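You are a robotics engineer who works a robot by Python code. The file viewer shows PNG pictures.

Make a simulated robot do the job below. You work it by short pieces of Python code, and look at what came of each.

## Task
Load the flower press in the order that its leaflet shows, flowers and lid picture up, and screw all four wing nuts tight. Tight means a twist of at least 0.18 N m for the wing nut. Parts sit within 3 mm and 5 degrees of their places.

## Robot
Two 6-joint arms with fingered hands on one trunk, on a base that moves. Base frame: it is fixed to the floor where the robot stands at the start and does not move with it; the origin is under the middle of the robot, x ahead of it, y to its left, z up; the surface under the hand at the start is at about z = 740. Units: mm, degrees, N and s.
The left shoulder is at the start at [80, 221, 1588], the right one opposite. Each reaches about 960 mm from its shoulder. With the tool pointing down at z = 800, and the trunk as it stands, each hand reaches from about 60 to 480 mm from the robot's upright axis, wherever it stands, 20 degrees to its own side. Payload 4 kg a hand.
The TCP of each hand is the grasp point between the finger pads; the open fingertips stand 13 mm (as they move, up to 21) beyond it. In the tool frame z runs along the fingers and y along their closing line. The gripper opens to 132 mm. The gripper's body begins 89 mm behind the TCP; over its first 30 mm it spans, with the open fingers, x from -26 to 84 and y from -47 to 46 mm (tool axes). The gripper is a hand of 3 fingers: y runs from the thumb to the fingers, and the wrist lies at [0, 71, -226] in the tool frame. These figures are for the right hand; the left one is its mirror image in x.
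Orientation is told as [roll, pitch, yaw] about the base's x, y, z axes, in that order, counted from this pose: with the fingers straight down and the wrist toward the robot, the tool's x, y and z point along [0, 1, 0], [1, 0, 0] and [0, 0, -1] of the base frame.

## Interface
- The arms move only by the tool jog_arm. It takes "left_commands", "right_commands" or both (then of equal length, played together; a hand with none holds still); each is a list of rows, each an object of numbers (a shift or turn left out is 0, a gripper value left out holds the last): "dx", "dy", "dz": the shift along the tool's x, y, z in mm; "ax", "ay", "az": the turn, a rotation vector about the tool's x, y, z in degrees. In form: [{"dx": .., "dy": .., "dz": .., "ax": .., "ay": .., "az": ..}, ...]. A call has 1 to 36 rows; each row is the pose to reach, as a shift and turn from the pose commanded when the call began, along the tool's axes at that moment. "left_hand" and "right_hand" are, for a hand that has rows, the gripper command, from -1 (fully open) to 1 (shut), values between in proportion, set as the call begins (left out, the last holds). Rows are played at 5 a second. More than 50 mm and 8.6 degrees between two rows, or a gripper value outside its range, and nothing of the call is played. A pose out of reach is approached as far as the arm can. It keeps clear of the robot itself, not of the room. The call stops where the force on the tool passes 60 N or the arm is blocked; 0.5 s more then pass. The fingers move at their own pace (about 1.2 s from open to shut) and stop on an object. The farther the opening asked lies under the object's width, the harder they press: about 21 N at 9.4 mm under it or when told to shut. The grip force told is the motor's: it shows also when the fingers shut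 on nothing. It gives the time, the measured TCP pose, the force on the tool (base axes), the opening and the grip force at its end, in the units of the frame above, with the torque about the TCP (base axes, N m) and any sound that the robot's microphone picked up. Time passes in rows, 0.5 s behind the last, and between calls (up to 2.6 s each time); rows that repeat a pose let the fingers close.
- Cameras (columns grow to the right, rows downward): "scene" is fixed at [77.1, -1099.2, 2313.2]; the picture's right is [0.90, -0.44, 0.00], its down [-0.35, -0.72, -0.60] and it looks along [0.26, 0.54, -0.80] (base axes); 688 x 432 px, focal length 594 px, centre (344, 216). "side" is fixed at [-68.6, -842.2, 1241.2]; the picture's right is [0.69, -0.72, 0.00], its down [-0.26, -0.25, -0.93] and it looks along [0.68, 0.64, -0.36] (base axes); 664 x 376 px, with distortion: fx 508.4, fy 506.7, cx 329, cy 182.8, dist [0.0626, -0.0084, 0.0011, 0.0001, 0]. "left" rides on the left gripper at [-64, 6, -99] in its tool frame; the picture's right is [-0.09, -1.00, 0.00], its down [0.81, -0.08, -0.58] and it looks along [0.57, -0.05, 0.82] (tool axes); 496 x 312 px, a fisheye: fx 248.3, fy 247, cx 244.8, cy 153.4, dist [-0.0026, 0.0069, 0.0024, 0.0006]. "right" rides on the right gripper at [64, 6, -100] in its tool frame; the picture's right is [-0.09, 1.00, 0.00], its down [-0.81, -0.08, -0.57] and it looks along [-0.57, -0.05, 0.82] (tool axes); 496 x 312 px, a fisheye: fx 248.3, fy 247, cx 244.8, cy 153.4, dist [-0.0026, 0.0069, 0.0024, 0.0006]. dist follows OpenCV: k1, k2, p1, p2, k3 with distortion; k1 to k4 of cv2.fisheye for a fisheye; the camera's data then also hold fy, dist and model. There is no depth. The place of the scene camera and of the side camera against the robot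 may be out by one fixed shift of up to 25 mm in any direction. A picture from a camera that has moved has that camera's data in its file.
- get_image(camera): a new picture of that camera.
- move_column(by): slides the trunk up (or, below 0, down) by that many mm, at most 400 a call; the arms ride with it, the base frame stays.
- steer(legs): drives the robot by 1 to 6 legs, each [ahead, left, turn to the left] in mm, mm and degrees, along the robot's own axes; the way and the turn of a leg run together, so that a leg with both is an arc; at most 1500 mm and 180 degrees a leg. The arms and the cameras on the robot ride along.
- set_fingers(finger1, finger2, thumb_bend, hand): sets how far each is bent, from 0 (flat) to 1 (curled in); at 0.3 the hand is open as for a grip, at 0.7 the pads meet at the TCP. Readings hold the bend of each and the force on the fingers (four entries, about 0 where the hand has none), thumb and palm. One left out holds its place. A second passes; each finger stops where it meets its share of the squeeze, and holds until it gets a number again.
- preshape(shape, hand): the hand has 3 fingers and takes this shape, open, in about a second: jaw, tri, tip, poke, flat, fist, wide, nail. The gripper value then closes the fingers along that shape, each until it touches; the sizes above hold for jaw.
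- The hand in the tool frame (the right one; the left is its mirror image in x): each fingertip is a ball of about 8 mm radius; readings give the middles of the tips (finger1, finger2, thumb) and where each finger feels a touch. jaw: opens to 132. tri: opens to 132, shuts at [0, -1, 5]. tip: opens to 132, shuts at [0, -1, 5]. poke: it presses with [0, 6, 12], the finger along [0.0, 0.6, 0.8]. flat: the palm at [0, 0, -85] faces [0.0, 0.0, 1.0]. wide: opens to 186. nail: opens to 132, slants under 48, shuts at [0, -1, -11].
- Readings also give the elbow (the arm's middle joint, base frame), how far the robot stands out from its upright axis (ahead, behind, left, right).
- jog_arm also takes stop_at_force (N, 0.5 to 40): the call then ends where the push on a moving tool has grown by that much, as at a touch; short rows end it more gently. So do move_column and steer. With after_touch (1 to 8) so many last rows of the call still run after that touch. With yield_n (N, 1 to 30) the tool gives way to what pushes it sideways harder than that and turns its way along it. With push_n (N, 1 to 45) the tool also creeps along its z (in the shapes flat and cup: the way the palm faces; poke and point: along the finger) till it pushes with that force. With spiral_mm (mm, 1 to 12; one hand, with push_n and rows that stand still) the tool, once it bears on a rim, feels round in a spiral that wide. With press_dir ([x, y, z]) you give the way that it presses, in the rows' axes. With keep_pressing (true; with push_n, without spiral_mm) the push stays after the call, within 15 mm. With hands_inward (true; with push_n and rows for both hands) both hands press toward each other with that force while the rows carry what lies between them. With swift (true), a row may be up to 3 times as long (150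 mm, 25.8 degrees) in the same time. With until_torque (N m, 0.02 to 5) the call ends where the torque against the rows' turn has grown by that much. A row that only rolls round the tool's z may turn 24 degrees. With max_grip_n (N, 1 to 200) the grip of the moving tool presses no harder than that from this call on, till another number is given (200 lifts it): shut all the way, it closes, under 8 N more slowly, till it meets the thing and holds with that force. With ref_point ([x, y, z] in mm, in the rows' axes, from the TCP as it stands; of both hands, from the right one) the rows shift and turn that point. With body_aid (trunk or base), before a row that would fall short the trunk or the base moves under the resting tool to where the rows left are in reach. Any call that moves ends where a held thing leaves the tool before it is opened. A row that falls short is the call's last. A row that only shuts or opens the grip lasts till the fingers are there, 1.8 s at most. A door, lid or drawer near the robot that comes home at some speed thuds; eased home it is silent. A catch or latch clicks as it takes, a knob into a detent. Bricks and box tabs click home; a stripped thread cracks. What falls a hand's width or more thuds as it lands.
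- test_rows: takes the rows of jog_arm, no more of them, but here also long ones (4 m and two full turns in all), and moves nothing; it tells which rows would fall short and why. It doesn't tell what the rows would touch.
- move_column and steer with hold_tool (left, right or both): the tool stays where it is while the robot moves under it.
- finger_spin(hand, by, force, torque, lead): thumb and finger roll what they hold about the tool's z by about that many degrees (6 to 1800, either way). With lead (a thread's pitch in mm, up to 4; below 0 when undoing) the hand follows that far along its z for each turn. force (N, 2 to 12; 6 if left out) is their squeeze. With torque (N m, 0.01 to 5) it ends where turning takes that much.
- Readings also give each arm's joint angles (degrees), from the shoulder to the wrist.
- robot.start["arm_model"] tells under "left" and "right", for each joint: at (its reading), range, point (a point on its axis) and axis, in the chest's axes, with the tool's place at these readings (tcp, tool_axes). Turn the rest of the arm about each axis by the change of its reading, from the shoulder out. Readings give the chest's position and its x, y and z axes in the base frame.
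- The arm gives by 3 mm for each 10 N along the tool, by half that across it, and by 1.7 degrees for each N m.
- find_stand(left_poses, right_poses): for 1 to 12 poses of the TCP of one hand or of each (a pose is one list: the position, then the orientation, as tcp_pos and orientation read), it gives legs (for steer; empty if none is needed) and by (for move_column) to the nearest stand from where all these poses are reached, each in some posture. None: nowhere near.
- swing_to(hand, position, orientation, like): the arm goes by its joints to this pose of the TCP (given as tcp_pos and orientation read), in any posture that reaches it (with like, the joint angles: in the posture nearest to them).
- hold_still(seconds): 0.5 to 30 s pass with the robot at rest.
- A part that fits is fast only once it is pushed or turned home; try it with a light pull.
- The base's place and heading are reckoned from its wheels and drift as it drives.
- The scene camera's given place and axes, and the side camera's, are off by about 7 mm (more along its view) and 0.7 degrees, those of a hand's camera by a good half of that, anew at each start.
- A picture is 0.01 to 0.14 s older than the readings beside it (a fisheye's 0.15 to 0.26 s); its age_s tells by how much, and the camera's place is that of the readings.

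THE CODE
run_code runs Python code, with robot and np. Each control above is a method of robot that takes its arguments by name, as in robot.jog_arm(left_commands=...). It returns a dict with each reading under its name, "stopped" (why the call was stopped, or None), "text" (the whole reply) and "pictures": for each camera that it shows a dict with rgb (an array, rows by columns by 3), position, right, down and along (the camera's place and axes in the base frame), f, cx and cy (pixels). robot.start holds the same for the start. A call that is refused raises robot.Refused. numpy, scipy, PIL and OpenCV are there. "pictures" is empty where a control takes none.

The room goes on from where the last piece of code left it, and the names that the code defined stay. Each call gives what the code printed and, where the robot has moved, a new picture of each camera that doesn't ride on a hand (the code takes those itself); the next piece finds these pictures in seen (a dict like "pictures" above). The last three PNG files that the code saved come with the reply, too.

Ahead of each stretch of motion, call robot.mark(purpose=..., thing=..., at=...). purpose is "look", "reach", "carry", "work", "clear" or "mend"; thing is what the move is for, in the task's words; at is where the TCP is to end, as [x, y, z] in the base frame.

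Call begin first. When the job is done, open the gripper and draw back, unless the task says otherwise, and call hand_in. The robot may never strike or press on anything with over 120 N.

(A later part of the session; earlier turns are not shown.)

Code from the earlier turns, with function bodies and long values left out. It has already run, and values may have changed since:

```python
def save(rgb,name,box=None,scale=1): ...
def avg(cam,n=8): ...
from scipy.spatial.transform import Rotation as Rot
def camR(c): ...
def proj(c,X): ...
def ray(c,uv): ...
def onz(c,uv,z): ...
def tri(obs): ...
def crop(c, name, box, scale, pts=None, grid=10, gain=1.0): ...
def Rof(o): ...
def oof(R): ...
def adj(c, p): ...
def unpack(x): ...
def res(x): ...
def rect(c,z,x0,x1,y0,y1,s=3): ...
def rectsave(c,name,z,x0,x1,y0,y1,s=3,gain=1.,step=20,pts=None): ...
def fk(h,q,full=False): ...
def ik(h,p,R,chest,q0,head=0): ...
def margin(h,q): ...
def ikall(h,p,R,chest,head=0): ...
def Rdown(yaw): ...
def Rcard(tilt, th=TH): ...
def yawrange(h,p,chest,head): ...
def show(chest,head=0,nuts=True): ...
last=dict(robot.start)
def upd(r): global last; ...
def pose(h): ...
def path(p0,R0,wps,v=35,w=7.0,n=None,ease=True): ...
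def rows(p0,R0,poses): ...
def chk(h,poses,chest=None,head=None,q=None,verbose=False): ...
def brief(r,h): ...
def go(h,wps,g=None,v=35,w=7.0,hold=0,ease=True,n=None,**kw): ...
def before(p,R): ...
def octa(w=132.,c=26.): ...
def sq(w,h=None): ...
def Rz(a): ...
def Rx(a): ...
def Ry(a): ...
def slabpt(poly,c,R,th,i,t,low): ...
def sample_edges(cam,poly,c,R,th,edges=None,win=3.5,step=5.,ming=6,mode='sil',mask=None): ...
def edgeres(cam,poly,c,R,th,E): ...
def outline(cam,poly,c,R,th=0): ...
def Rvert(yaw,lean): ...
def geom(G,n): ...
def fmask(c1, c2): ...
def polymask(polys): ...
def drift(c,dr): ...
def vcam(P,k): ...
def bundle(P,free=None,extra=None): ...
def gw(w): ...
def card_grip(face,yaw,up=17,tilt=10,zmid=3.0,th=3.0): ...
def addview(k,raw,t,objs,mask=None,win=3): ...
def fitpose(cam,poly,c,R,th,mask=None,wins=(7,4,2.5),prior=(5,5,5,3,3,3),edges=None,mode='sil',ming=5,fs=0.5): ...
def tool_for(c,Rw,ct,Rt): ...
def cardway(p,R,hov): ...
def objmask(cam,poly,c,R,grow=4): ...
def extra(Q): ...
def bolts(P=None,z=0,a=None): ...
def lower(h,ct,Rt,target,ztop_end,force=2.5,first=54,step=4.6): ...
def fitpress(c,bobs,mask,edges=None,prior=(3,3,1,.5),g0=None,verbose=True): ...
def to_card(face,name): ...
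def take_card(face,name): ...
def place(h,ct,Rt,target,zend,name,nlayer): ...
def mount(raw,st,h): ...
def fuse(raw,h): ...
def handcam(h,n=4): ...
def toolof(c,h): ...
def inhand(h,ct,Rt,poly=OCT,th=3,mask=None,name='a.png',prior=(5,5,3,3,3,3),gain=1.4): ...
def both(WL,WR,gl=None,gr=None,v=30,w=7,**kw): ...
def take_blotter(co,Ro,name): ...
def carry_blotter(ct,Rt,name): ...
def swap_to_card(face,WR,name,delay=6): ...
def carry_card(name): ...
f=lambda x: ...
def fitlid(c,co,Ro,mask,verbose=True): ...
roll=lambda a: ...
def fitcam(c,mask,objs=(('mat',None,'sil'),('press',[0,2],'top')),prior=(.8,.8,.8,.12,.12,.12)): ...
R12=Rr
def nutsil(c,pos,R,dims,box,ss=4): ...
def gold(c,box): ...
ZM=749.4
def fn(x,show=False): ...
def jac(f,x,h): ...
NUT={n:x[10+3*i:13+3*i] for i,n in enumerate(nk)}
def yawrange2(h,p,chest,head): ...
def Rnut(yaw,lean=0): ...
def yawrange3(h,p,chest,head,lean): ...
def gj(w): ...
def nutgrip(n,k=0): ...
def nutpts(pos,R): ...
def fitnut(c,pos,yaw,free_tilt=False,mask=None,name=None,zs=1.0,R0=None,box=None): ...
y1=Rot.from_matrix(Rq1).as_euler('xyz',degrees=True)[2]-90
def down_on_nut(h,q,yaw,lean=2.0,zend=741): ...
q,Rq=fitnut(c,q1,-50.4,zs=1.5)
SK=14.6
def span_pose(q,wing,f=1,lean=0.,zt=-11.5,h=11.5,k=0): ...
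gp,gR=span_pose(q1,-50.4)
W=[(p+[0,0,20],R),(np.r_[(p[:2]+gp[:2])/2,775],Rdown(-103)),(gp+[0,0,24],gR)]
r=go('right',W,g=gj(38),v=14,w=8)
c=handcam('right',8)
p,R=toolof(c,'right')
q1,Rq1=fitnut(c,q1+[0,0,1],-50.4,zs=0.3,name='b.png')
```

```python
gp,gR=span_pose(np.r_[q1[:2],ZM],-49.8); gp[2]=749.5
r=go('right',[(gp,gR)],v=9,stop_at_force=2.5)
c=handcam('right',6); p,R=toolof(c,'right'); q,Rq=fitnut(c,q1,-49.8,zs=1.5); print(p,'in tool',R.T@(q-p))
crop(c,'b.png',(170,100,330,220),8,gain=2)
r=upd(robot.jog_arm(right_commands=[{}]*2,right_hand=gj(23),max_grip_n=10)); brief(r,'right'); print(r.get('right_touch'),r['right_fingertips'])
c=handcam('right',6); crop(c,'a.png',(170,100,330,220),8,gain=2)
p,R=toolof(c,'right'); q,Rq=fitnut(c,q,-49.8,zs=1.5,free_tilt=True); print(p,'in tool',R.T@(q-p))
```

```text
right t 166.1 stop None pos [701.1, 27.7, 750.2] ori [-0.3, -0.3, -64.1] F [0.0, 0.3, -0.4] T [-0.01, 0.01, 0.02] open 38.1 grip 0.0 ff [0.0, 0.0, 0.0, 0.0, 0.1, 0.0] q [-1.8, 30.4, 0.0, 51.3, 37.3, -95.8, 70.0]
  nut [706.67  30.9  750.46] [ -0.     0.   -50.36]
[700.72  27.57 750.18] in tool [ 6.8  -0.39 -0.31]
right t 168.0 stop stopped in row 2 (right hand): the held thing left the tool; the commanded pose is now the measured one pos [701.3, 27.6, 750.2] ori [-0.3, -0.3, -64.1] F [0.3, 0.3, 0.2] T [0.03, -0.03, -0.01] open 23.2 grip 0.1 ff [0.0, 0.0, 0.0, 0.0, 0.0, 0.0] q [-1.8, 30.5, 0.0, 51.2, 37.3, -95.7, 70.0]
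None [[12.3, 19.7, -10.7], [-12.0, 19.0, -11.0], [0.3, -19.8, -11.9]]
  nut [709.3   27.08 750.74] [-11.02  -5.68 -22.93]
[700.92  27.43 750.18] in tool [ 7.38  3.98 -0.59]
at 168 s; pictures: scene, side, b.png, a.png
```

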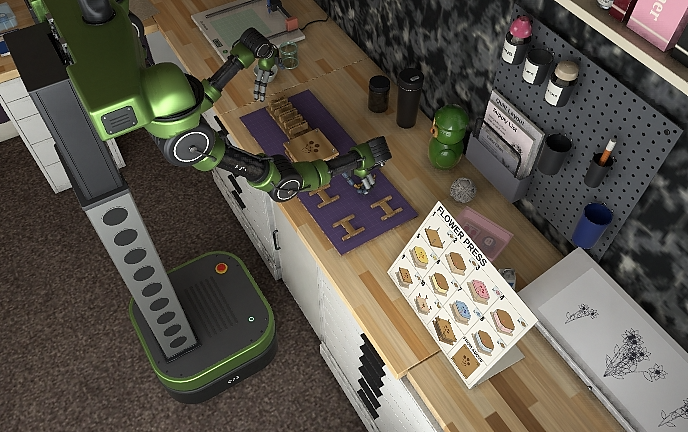

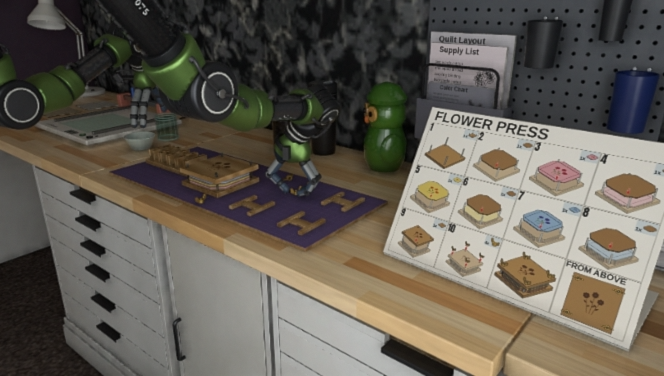

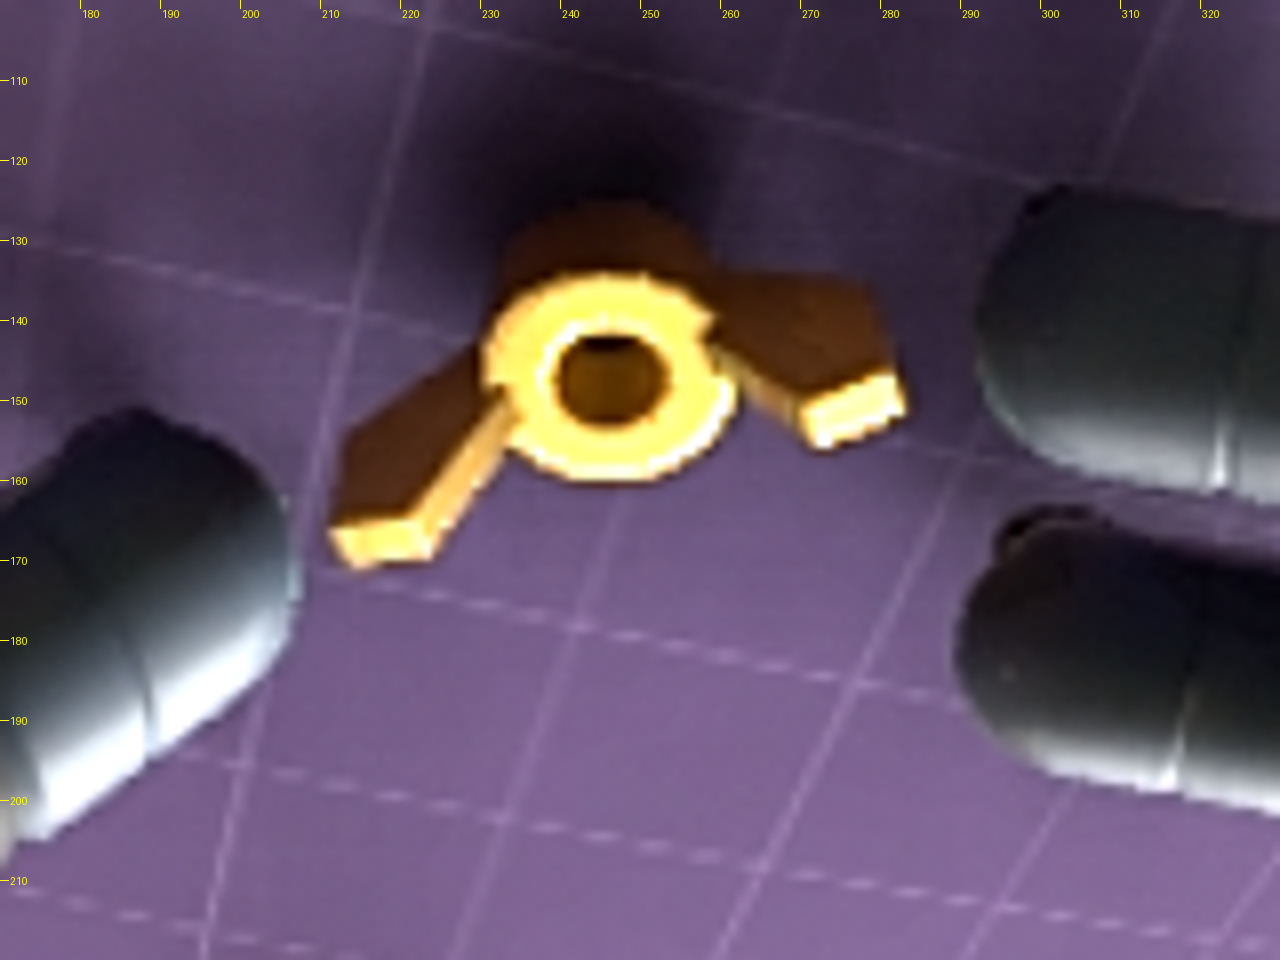

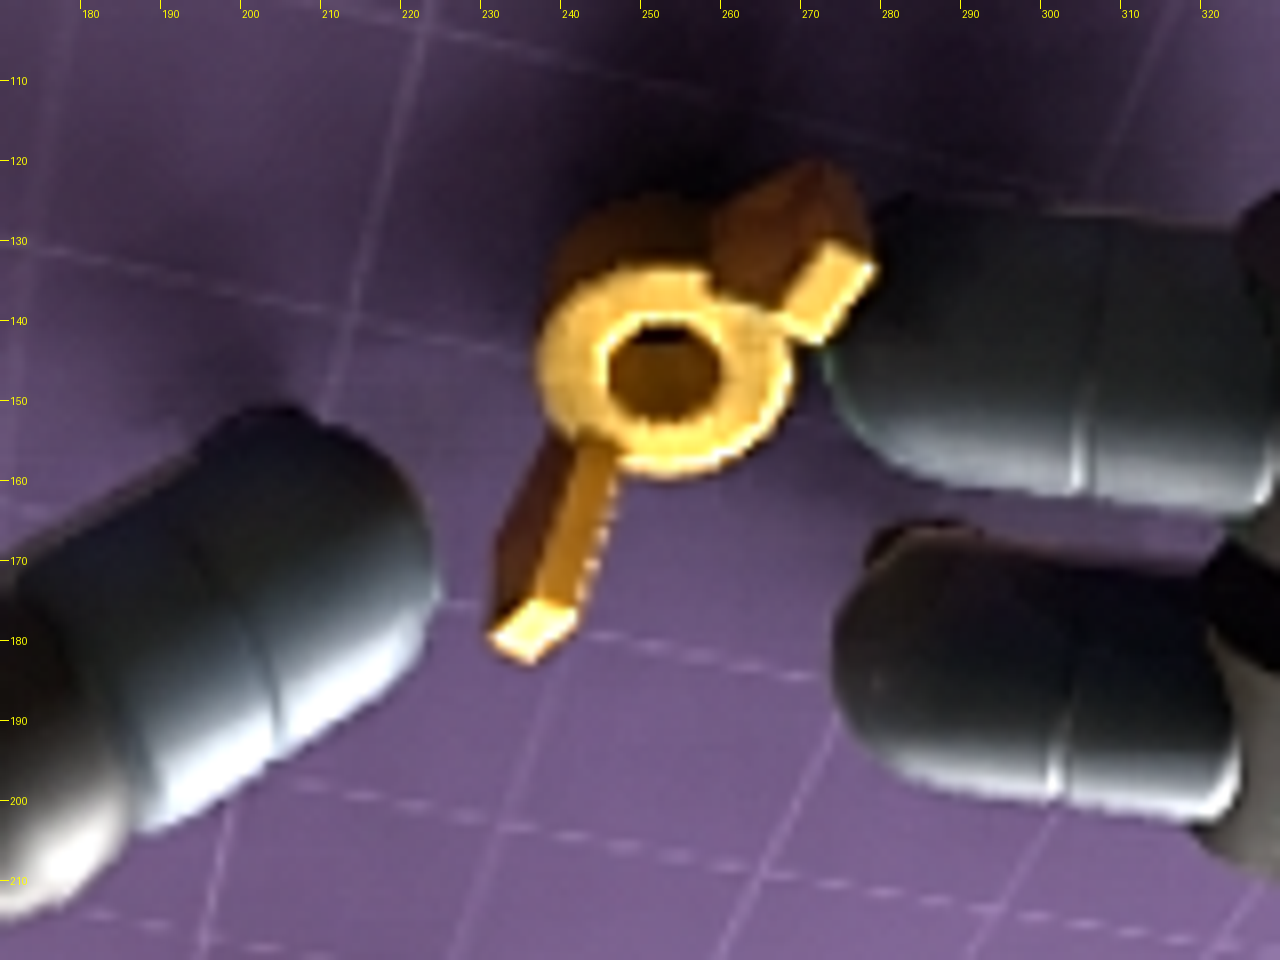

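```python
q1,Rq1=fitnut(c,np.array([708.5,28.5,750.4]),-10,zs=0.3,name='b.png'); w1=Rot.from_matrix(Rq1).as_euler('xyz',degrees=True)[2]
AX=np.array([-4.9,2.5]); THW=27.
def wing_pose(q,wing,h=12.0,k=0,lean=0.,zt=4.0):
    R=Rnut(wing-90-THW+180*k,lean); return np.r_[q[:2],q[2]+h]-R@[AX[0],AX[1],zt],R
gp,gR=wing_pose(np.r_[q1[:2],ZM],w1); print(gp,oof(gR))
robot.mark(purpose='mend',thing='wing nut',at=gp.tolist())
p,R=pose('right')
W=[(p+[0,0,20],R),(gp+[0,0,27],gR)]
r=go('right',W,g=gj(32),v=14,w=8)
r=upd(robot.set_fingers(finger1=0.70,finger2=0.63,thumb_bend=0.665,hand='right')); print(r['right_fingertips'],r['right_bend'],r['right_opening'],r['right_shape'])
c=handcam('right',8); p,R=toolof(c,'right'); last['right_tcp_pos']=p.tolist(); last['right_orientation']=oof(R).tolist()
crop(c,'a.png',(170,70,330,200),8,gain=1.8,pts=proj(c,p+np.array(r['right_fingertips'])@R.T))
q1,Rq1=fitnut(c,q1,w1,zs=0.3); print('in tool',R.T@(q1-p))
```

```text
nut [709.01  28.12 751.13] [  0.    -0.   -13.52]
[714.36  26.84 765.4 ] [   0.      0.   -130.52]
right t 171.0 stop None pos [714.2, 27.8, 791.9] ori [0.0, -0.1, -130.6] F [0.4, 0.8, -0.3] T [0.02, -0.03, 0.01] open 32.3 grip 0.1 ff [0.0, 0.1, 0.0, 0.0, 0.0, 0.1] q [-3.6, 17.6, 0.0, 78.4, 27.5, -66.2, 134.5]
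[[12.2, 13.9, -6.6], [-12.3, 13.8, -6.1], [0.5, -14.6, -3.5]] [0.7, 0.7, 0.6] 16.2 fingers
  nut [708.45  29.04 751.14] [ -0.    -0.   -12.18]
in tool [-5.    1.32 41.28]
at 172 s; pictures: scene, side, b.png, a.png
```

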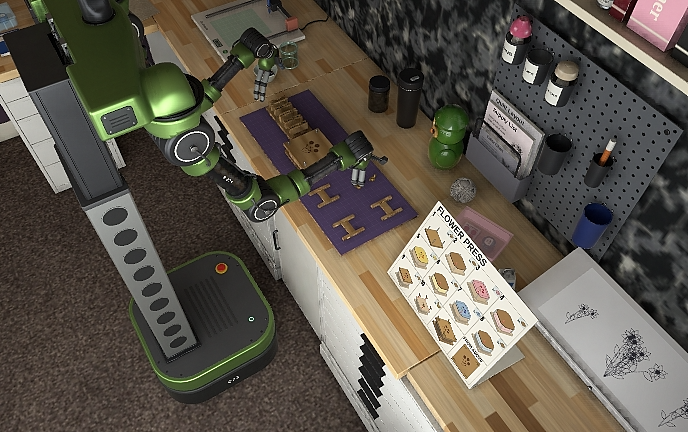

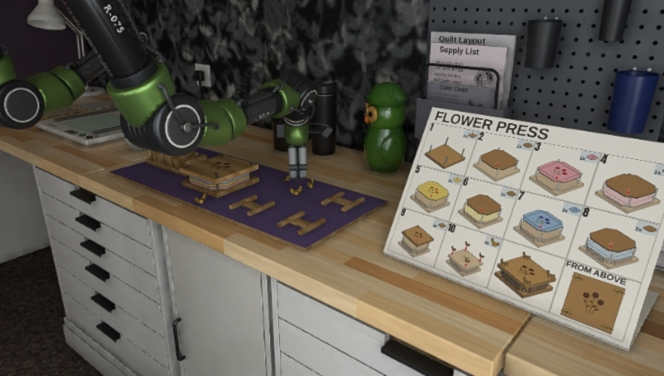

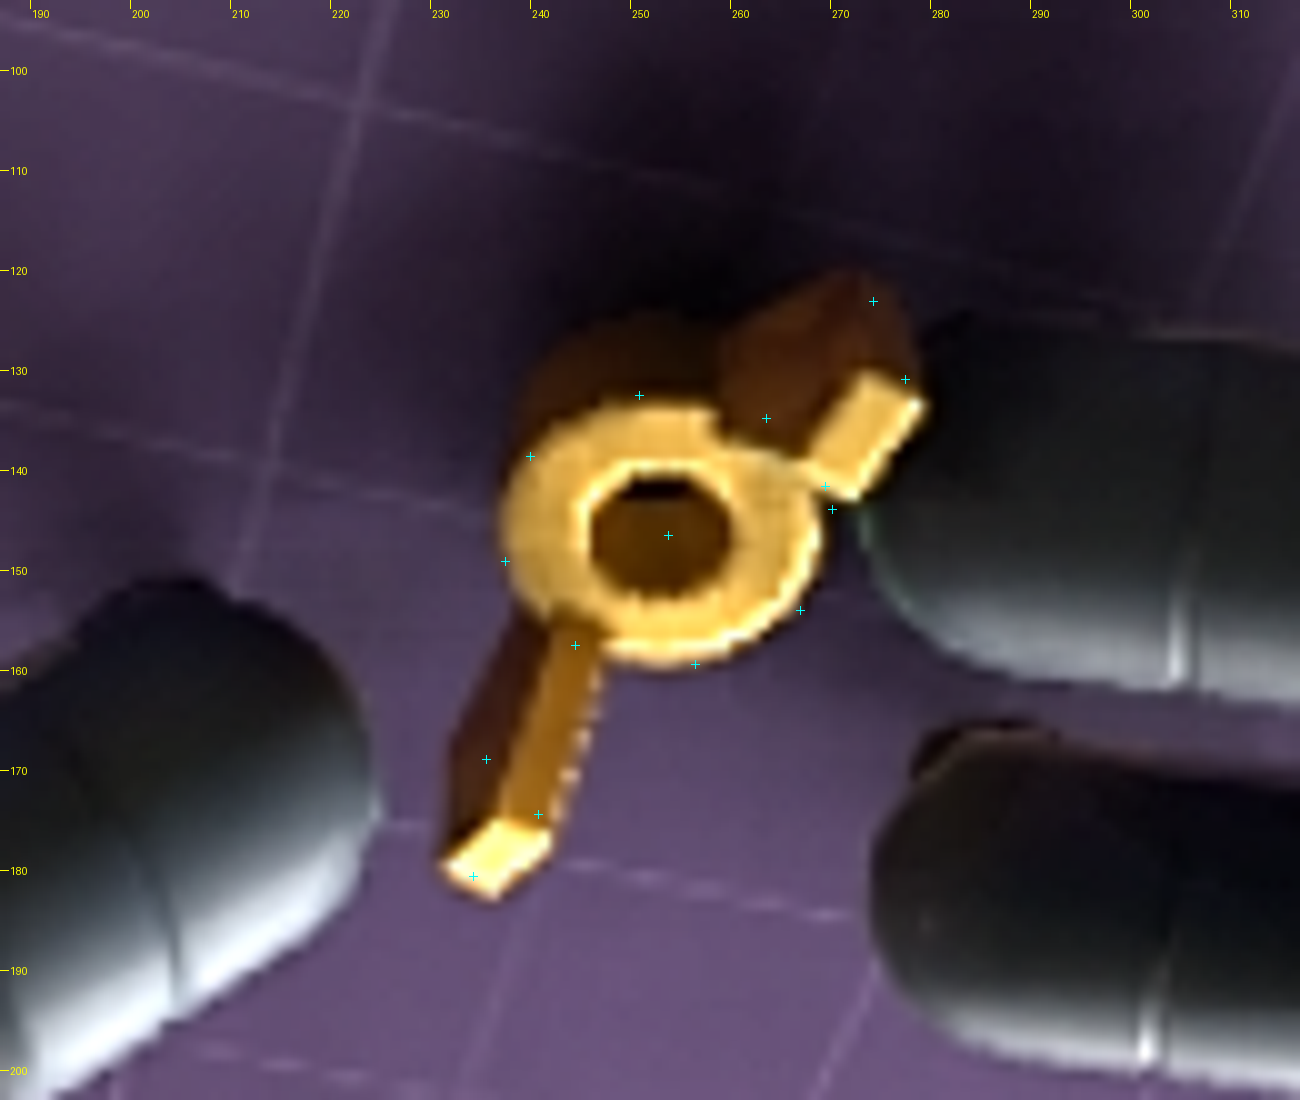

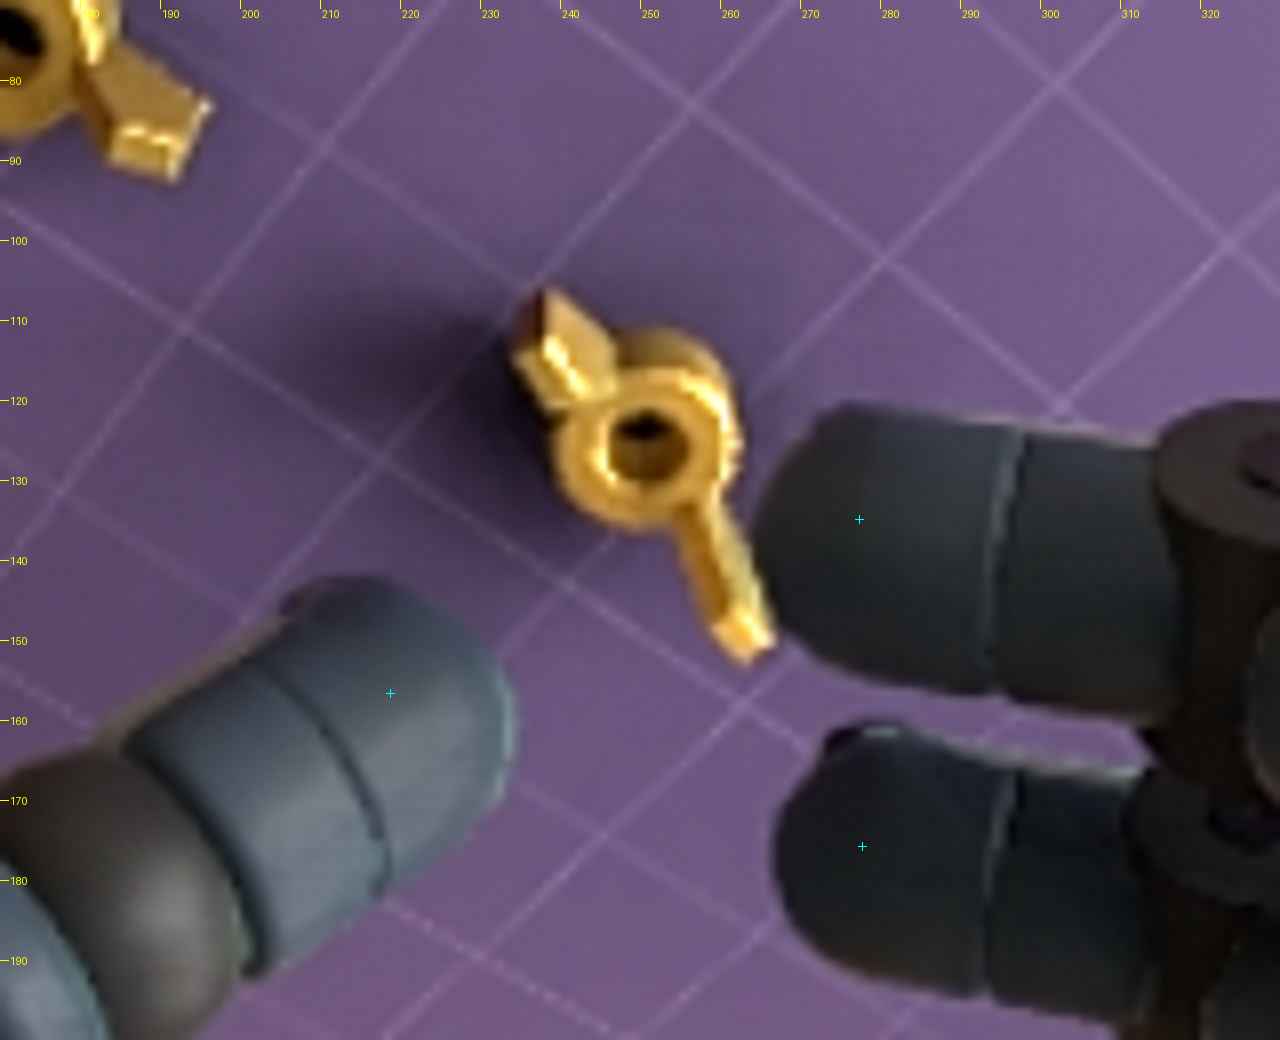

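```python
r=upd(robot.hold_still(seconds=0.5)); print(r['text'][r['text'].index('right_tcp'):][:900])
c=handcam('right',4); p,R=toolof(c,'right')
crop(c,'a.png',(0,0,496,312),3,gain=1.6,grid=20,pts=proj(c,p+np.array(r['right_fingertips'])@R.T))
```

```text
right_tcp_pos: [714.1, 27.8, 791.9]
right_orientation: [0.0, -0.1, -130.6]
right_ft_force: [-0.6, -0.1, -0.1]
right_mean force: [0.08, 0.34, -0.26]
right_wrist_torque: [-0.01, 0.01, 0.0]
right_opening: 8.0
right_finger_force: 0.1
right_shape: fingers
right_bend: [0.72, 0.72, 0.66]
right_finger forces: [0.1, 0.1, 0.1, 0.1, 0.0, 0.0]
right_fingertips: [[11.5, 10.2, -4.1], [-11.8, 10.3, -5.4], [0.0, -8.8, -1.4]]
right_joint angles: [-3.6, 17.5, 0.0, 78.4, 27.5, -66.2, 134.5]
right_elbow: [325.3, -76.7, 1023.1]
trunk travel left (down, up): [-621.0, 219.0]
robot x, y, heading: [85.0, 113.4, 4.6]
stands out: [690.0, 290.0, 416.0, 296.0]
chest position: [81.5, 115.6, 1368.1]
chest axes: [[0.9965, 0.0838, -0.0025], [-0.0838, 0.9965, -0.0003], [0.0025, 0.0005, 1.0]]
at 173 s; pictures: scene, side, a.png
```

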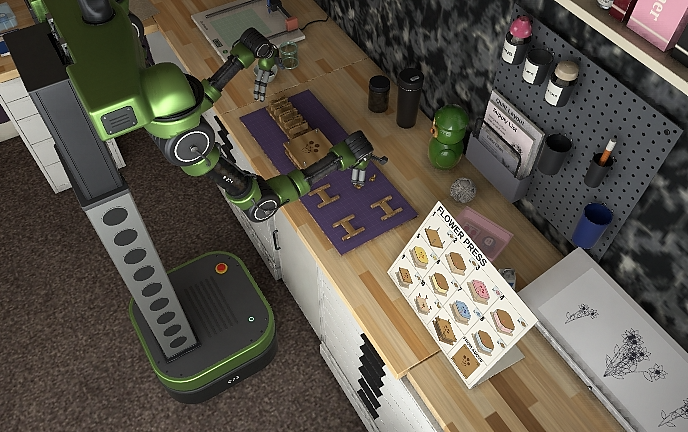

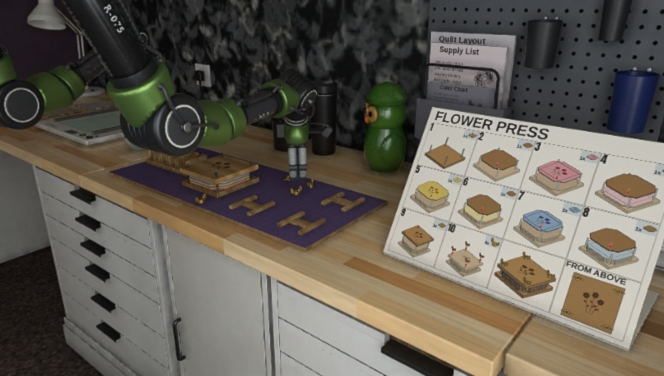

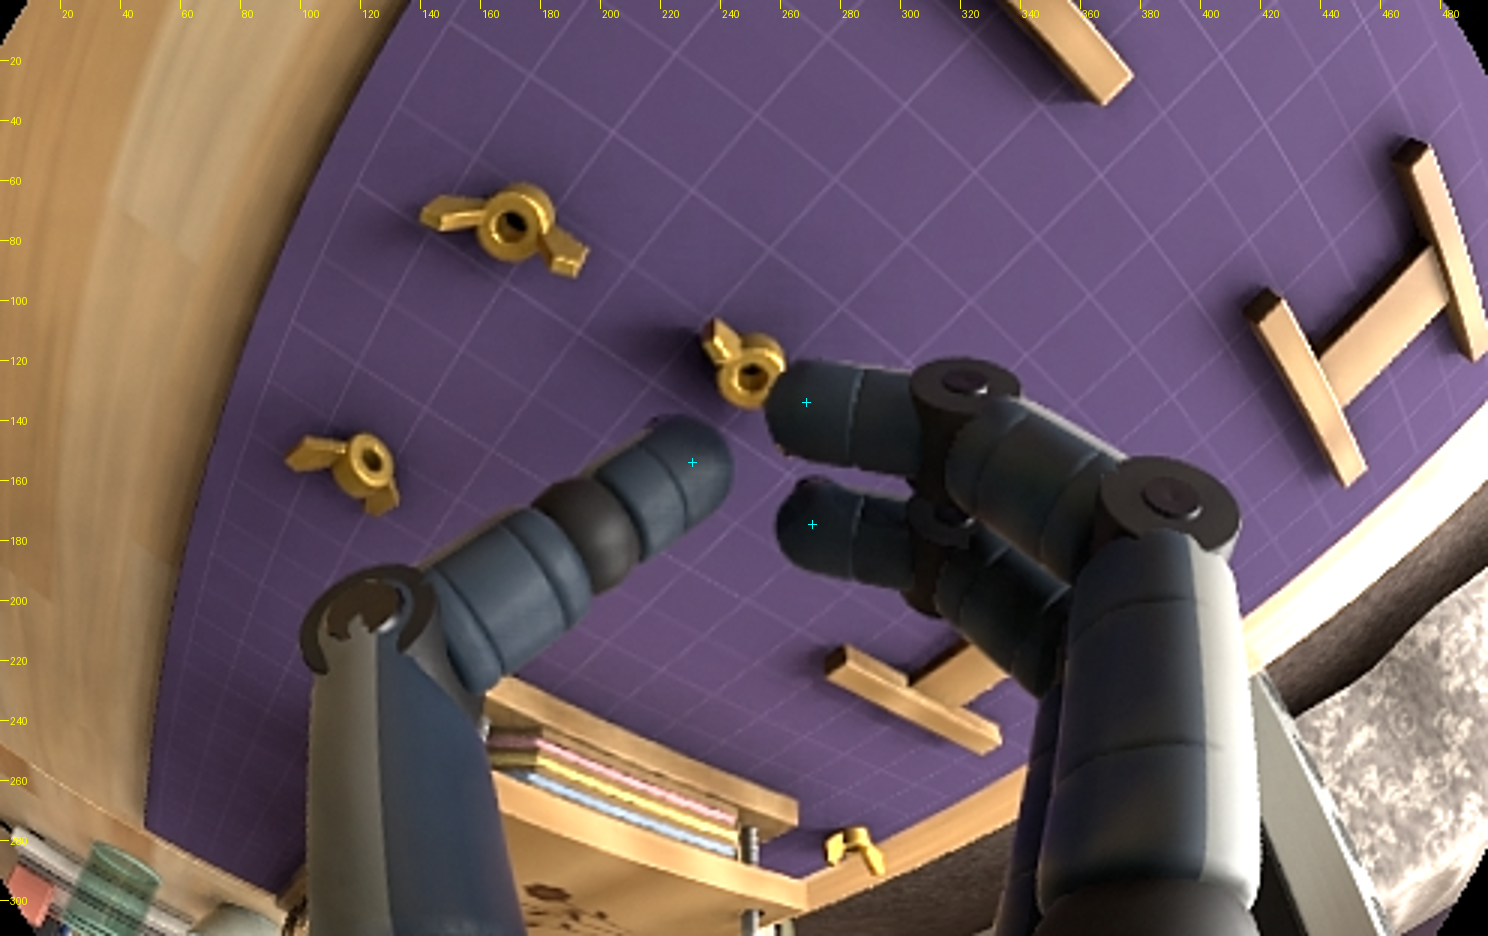

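```python
import inspect
print(last['text'] if 'text' in last else last.keys())
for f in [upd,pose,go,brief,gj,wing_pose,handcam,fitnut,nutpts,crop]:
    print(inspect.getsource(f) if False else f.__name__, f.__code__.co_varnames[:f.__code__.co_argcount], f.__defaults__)
c=handcam('right',4)
from PIL import Image
Image.fromarray(np.clip(c['rgb'],0,255).astype(np.uint8)).resize((1488,936),Image.LANCZOS).save('r.png')
```

```text
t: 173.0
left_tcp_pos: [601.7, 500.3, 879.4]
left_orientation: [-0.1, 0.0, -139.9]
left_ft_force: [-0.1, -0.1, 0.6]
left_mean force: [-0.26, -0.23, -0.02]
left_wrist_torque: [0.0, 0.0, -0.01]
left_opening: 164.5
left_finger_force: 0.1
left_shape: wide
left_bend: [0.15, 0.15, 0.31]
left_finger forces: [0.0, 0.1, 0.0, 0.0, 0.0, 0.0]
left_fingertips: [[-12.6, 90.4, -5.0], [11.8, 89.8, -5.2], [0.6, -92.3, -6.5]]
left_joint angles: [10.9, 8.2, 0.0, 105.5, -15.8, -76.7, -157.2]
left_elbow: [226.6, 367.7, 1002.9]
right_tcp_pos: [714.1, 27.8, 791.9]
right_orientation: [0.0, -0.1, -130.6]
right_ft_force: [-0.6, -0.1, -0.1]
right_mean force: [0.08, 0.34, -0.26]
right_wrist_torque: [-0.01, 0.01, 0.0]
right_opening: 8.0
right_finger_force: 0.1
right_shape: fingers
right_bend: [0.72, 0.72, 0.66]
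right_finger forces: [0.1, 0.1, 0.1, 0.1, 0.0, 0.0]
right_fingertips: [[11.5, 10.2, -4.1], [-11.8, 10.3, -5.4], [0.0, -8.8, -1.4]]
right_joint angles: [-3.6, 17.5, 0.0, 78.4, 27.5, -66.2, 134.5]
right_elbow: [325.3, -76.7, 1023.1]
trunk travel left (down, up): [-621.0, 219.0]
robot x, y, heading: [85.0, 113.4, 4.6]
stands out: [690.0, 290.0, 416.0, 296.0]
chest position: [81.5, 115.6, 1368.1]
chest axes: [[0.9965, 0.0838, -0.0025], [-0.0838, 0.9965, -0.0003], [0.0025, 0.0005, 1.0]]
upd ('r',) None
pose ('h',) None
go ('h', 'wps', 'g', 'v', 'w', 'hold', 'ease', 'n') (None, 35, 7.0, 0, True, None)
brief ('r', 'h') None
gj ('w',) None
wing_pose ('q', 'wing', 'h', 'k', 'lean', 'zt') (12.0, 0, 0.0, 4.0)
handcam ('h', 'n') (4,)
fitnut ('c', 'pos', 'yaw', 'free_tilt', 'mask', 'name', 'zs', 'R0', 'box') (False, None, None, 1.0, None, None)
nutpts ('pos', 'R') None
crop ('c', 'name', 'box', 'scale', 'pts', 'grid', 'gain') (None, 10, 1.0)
at 173 s; pictures: r.png
```

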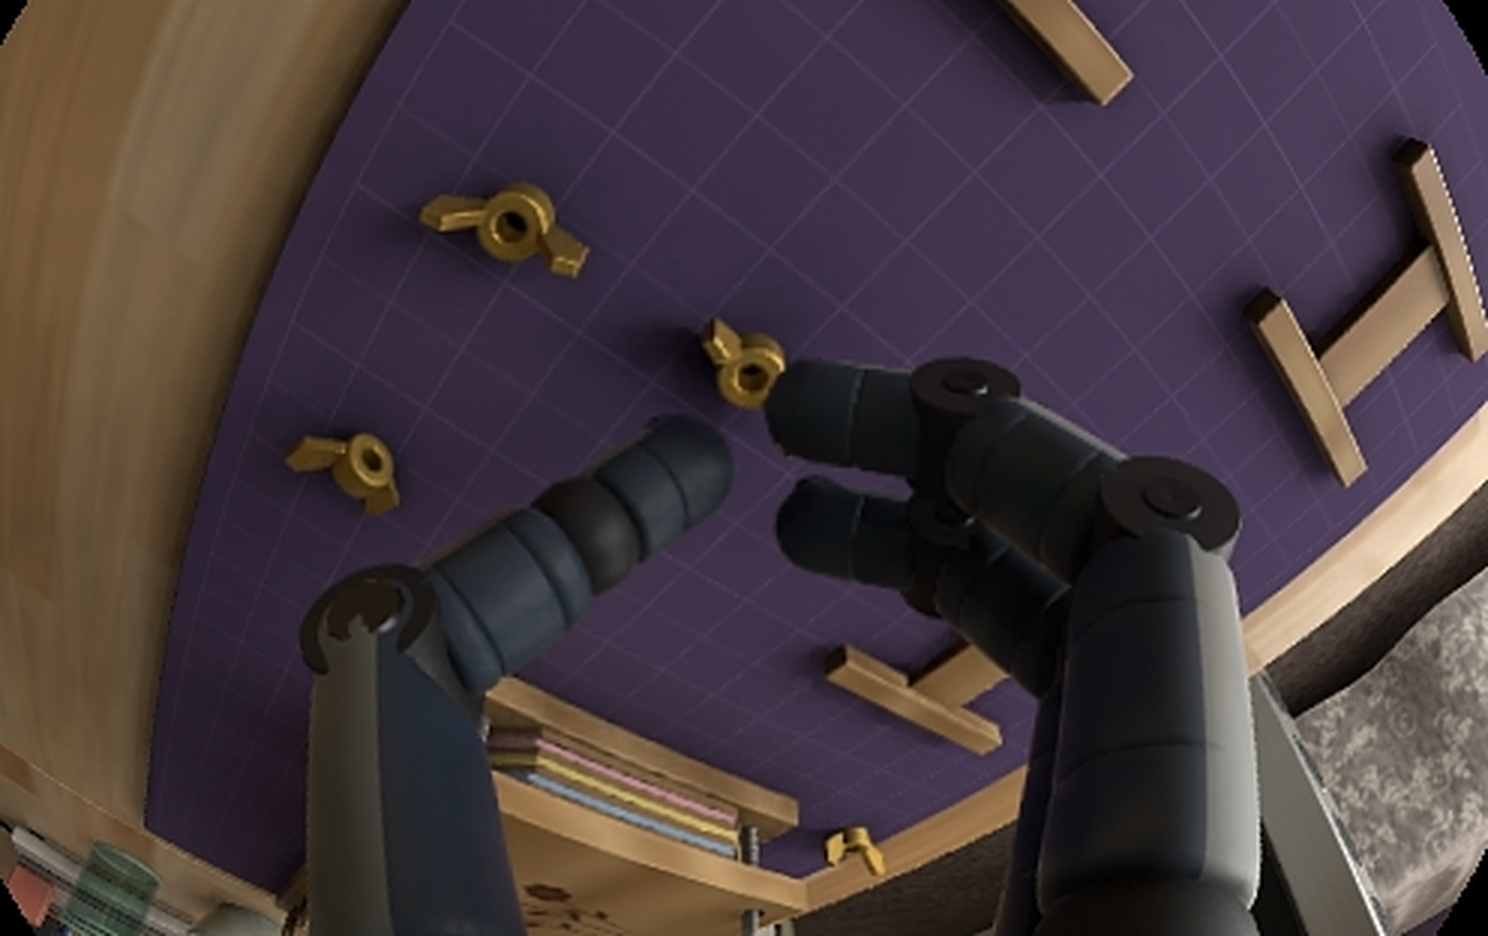

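```python
robot.mark(purpose='reach', thing='wing nut', at=[714.1,27.8,765.5])
r=robot.set_fingers(finger1=0.69,finger2=0.63,hand='right'); upd(r)
print(r['text'].split('right_tcp_pos')[1][:700])
c=handcam('right',4)
crop(c,'r.png',(150,70,350,220),6)
```

```text
: [714.1, 27.8, 791.9]
right_orientation: [0.0, -0.1, -130.6]
right_ft_force: [-0.2, -0.6, 0.3]
right_mean force: [-0.06, 0.07, 0.04]
right_wrist_torque: [0.02, 0.04, 0.0]
right_opening: 9.1
right_finger_force: 0.0
right_shape: fingers
right_bend: [0.72, 0.65, 0.67]
right_finger forces: [0.1, 0.1, 0.0, 0.1, 0.1, 0.0]
right_fingertips: [[11.9, 4.8, 1.9], [-12.1, 16.6, 4.1], [-0.2, -15.4, 4.0]]
right_joint angles: [-3.6, 17.5, 0.0, 78.4, 27.5, -66.2, 134.5]
right_elbow: [325.3, -76.7, 1023.1]
trunk travel left (down, up): [-621.0, 219.0]
robot x, y, heading: [85.0, 113.4, 4.6]
stands out: [690.0, 290.0, 416.0, 296.0]
chest position: [81.5, 115.6, 1368.1]
chest axes: [[0.9965, 0.0838, -0.0026],
at 174 s; pictures: scene, side, r.png
```

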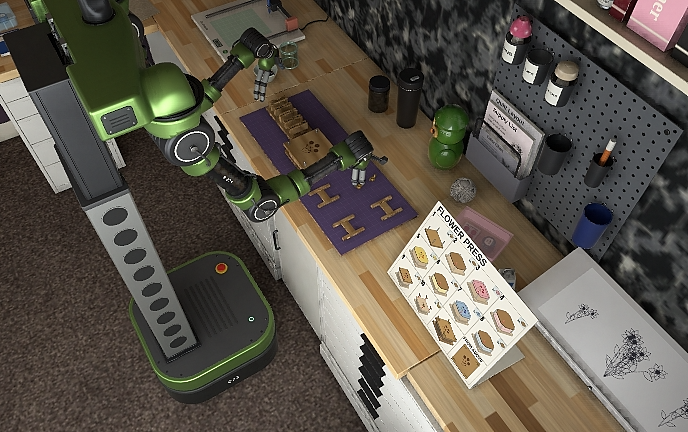

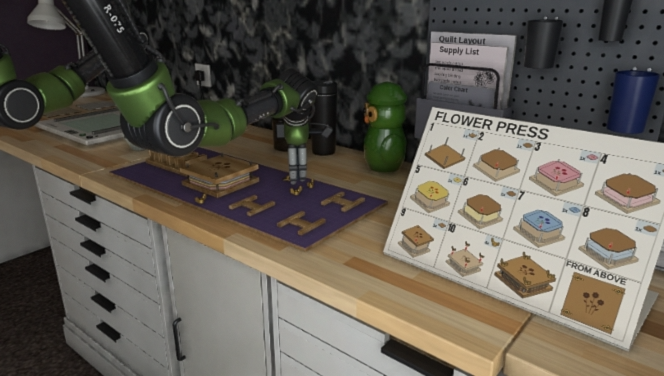

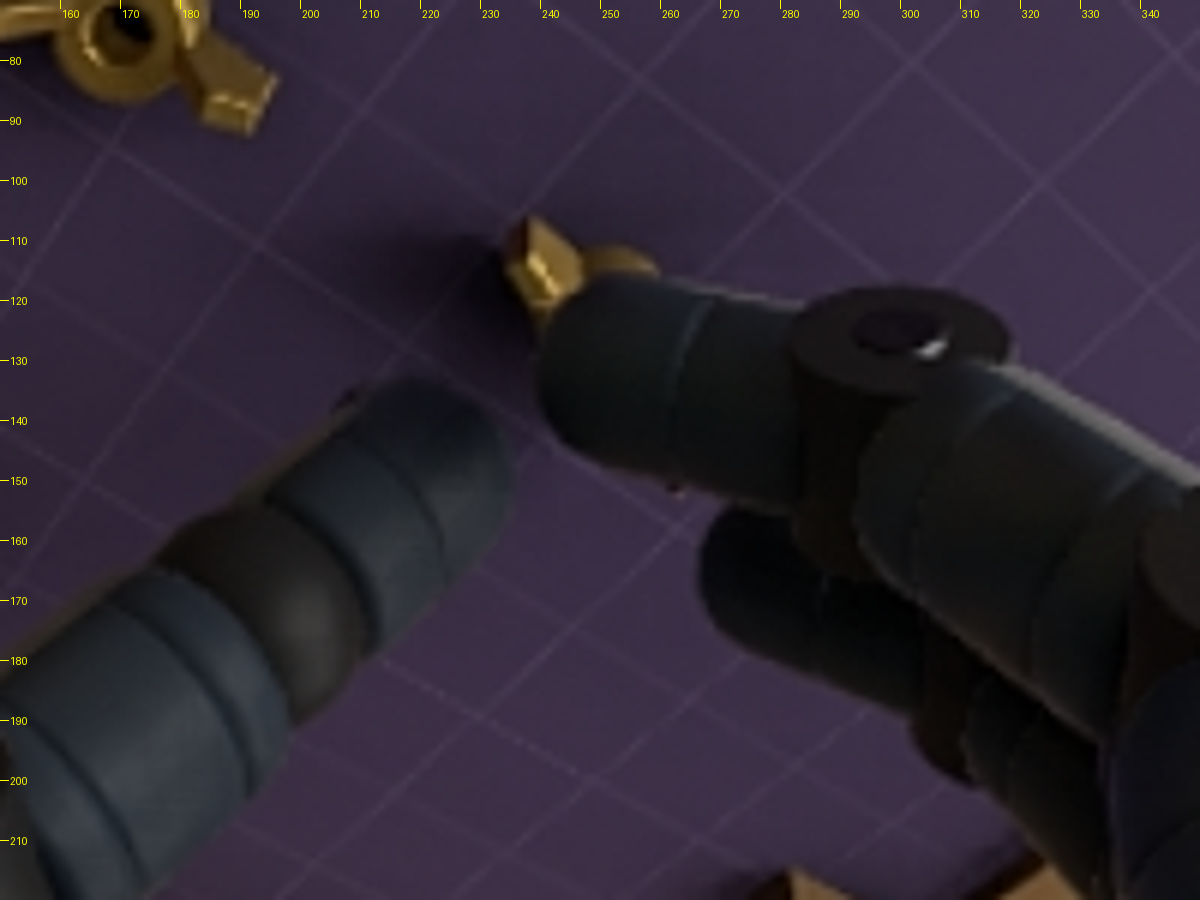

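```python
r=robot.hold_still(seconds=0.5); upd(r)
for k in ['right_bend','right_fingertips','right_finger forces','right_opening']: print(k,r[k])
print(list(r.keys()))
```

```text
right_bend [0.7, 0.63, 0.67]
right_fingertips [[11.8, 9.2, 4.7], [-11.8, 18.3, 5.3], [-0.2, -15.4, 4.0]]
right_finger forces [0.0, 0.0, 0.1, 0.0, 0.1, 0.1]
right_opening 11.7
['stopped', 'text', 't', 'left_tcp_pos', 'left_orientation', 'left_ft_force', 'left_mean force', 'left_wrist_torque', 'left_opening', 'left_finger_force', 'left_shape', 'left_bend', 'left_finger forces', 'left_fingertips', 'left_joint angles', 'left_elbow', 'right_tcp_pos', 'right_orientation', 'right_ft_force', 'right_mean force', 'right_wrist_torque', 'right_opening', 'right_finger_force', 'right_shape', 'right_bend', 'right_finger forces', 'right_fingertips', 'right_joint angles', 'right_elbow', 'trunk travel left (down, up)', 'robot x, y, heading', 'stands out', 'chest position', 'chest axes', 'pictures']
at 175 s; pictures: scene, side
```

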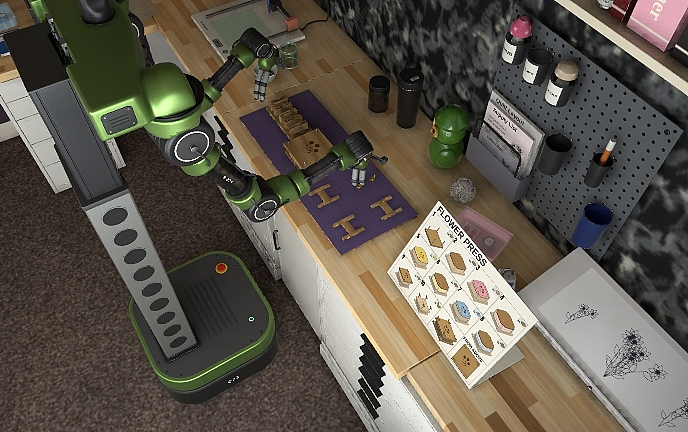

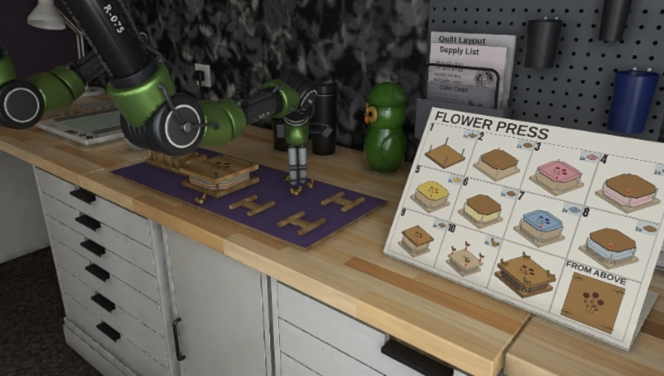

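```python
p,R=pose('right')
tgt=p+R@np.array([0,-0.7,26.0])
robot.mark(purpose='reach', thing='wing nut', at=list(map(float,tgt)))
cmds=[dict(dy=-0.7*min(1,z/10),dz=z) for z in [5,10,15,19,22,24.5,26,26]]
r=robot.jog_arm(right_commands=cmds,stop_at_force=3); upd(r)
brief(r,'right'); print(r['right_fingertips'],r['right_finger forces'])
c=handcam('right',4)
try:
    pos,Rn=fitnut(c,np.array([708.5,29.0,750.5]),-12.5,name='fit.png')
    print(pos)
except Exception as e: print(e)
crop(c,'r.png',(190,100,330,220),8,gain=1.6)
```

```text
right t 177.1 stop None pos [713.6, 27.3, 766.6] ori [0.0, -0.1, -130.6] F [-0.4, -0.5, -0.2] T [0.0, 0.0, -0.03] open 12.6 grip 0.1 ff [0.1, 0.1, 0.0, 0.1, 0.1, 0.1] q [-3.6, 17.9, 0.0, 73.5, 28.5, -62.2, 132.2]
[[11.8, 9.2, 4.7], [-11.8, 18.3, 5.3], [-0.2, -15.4, 4.0]] [0.1, 0.1, 0.0, 0.1, 0.1, 0.1]
  nut [709.    28.83 750.58] [  0.    0.  -13.3]
[709.    28.83 750.58]
at 177 s; pictures: scene, side, fit.png, r.png
```

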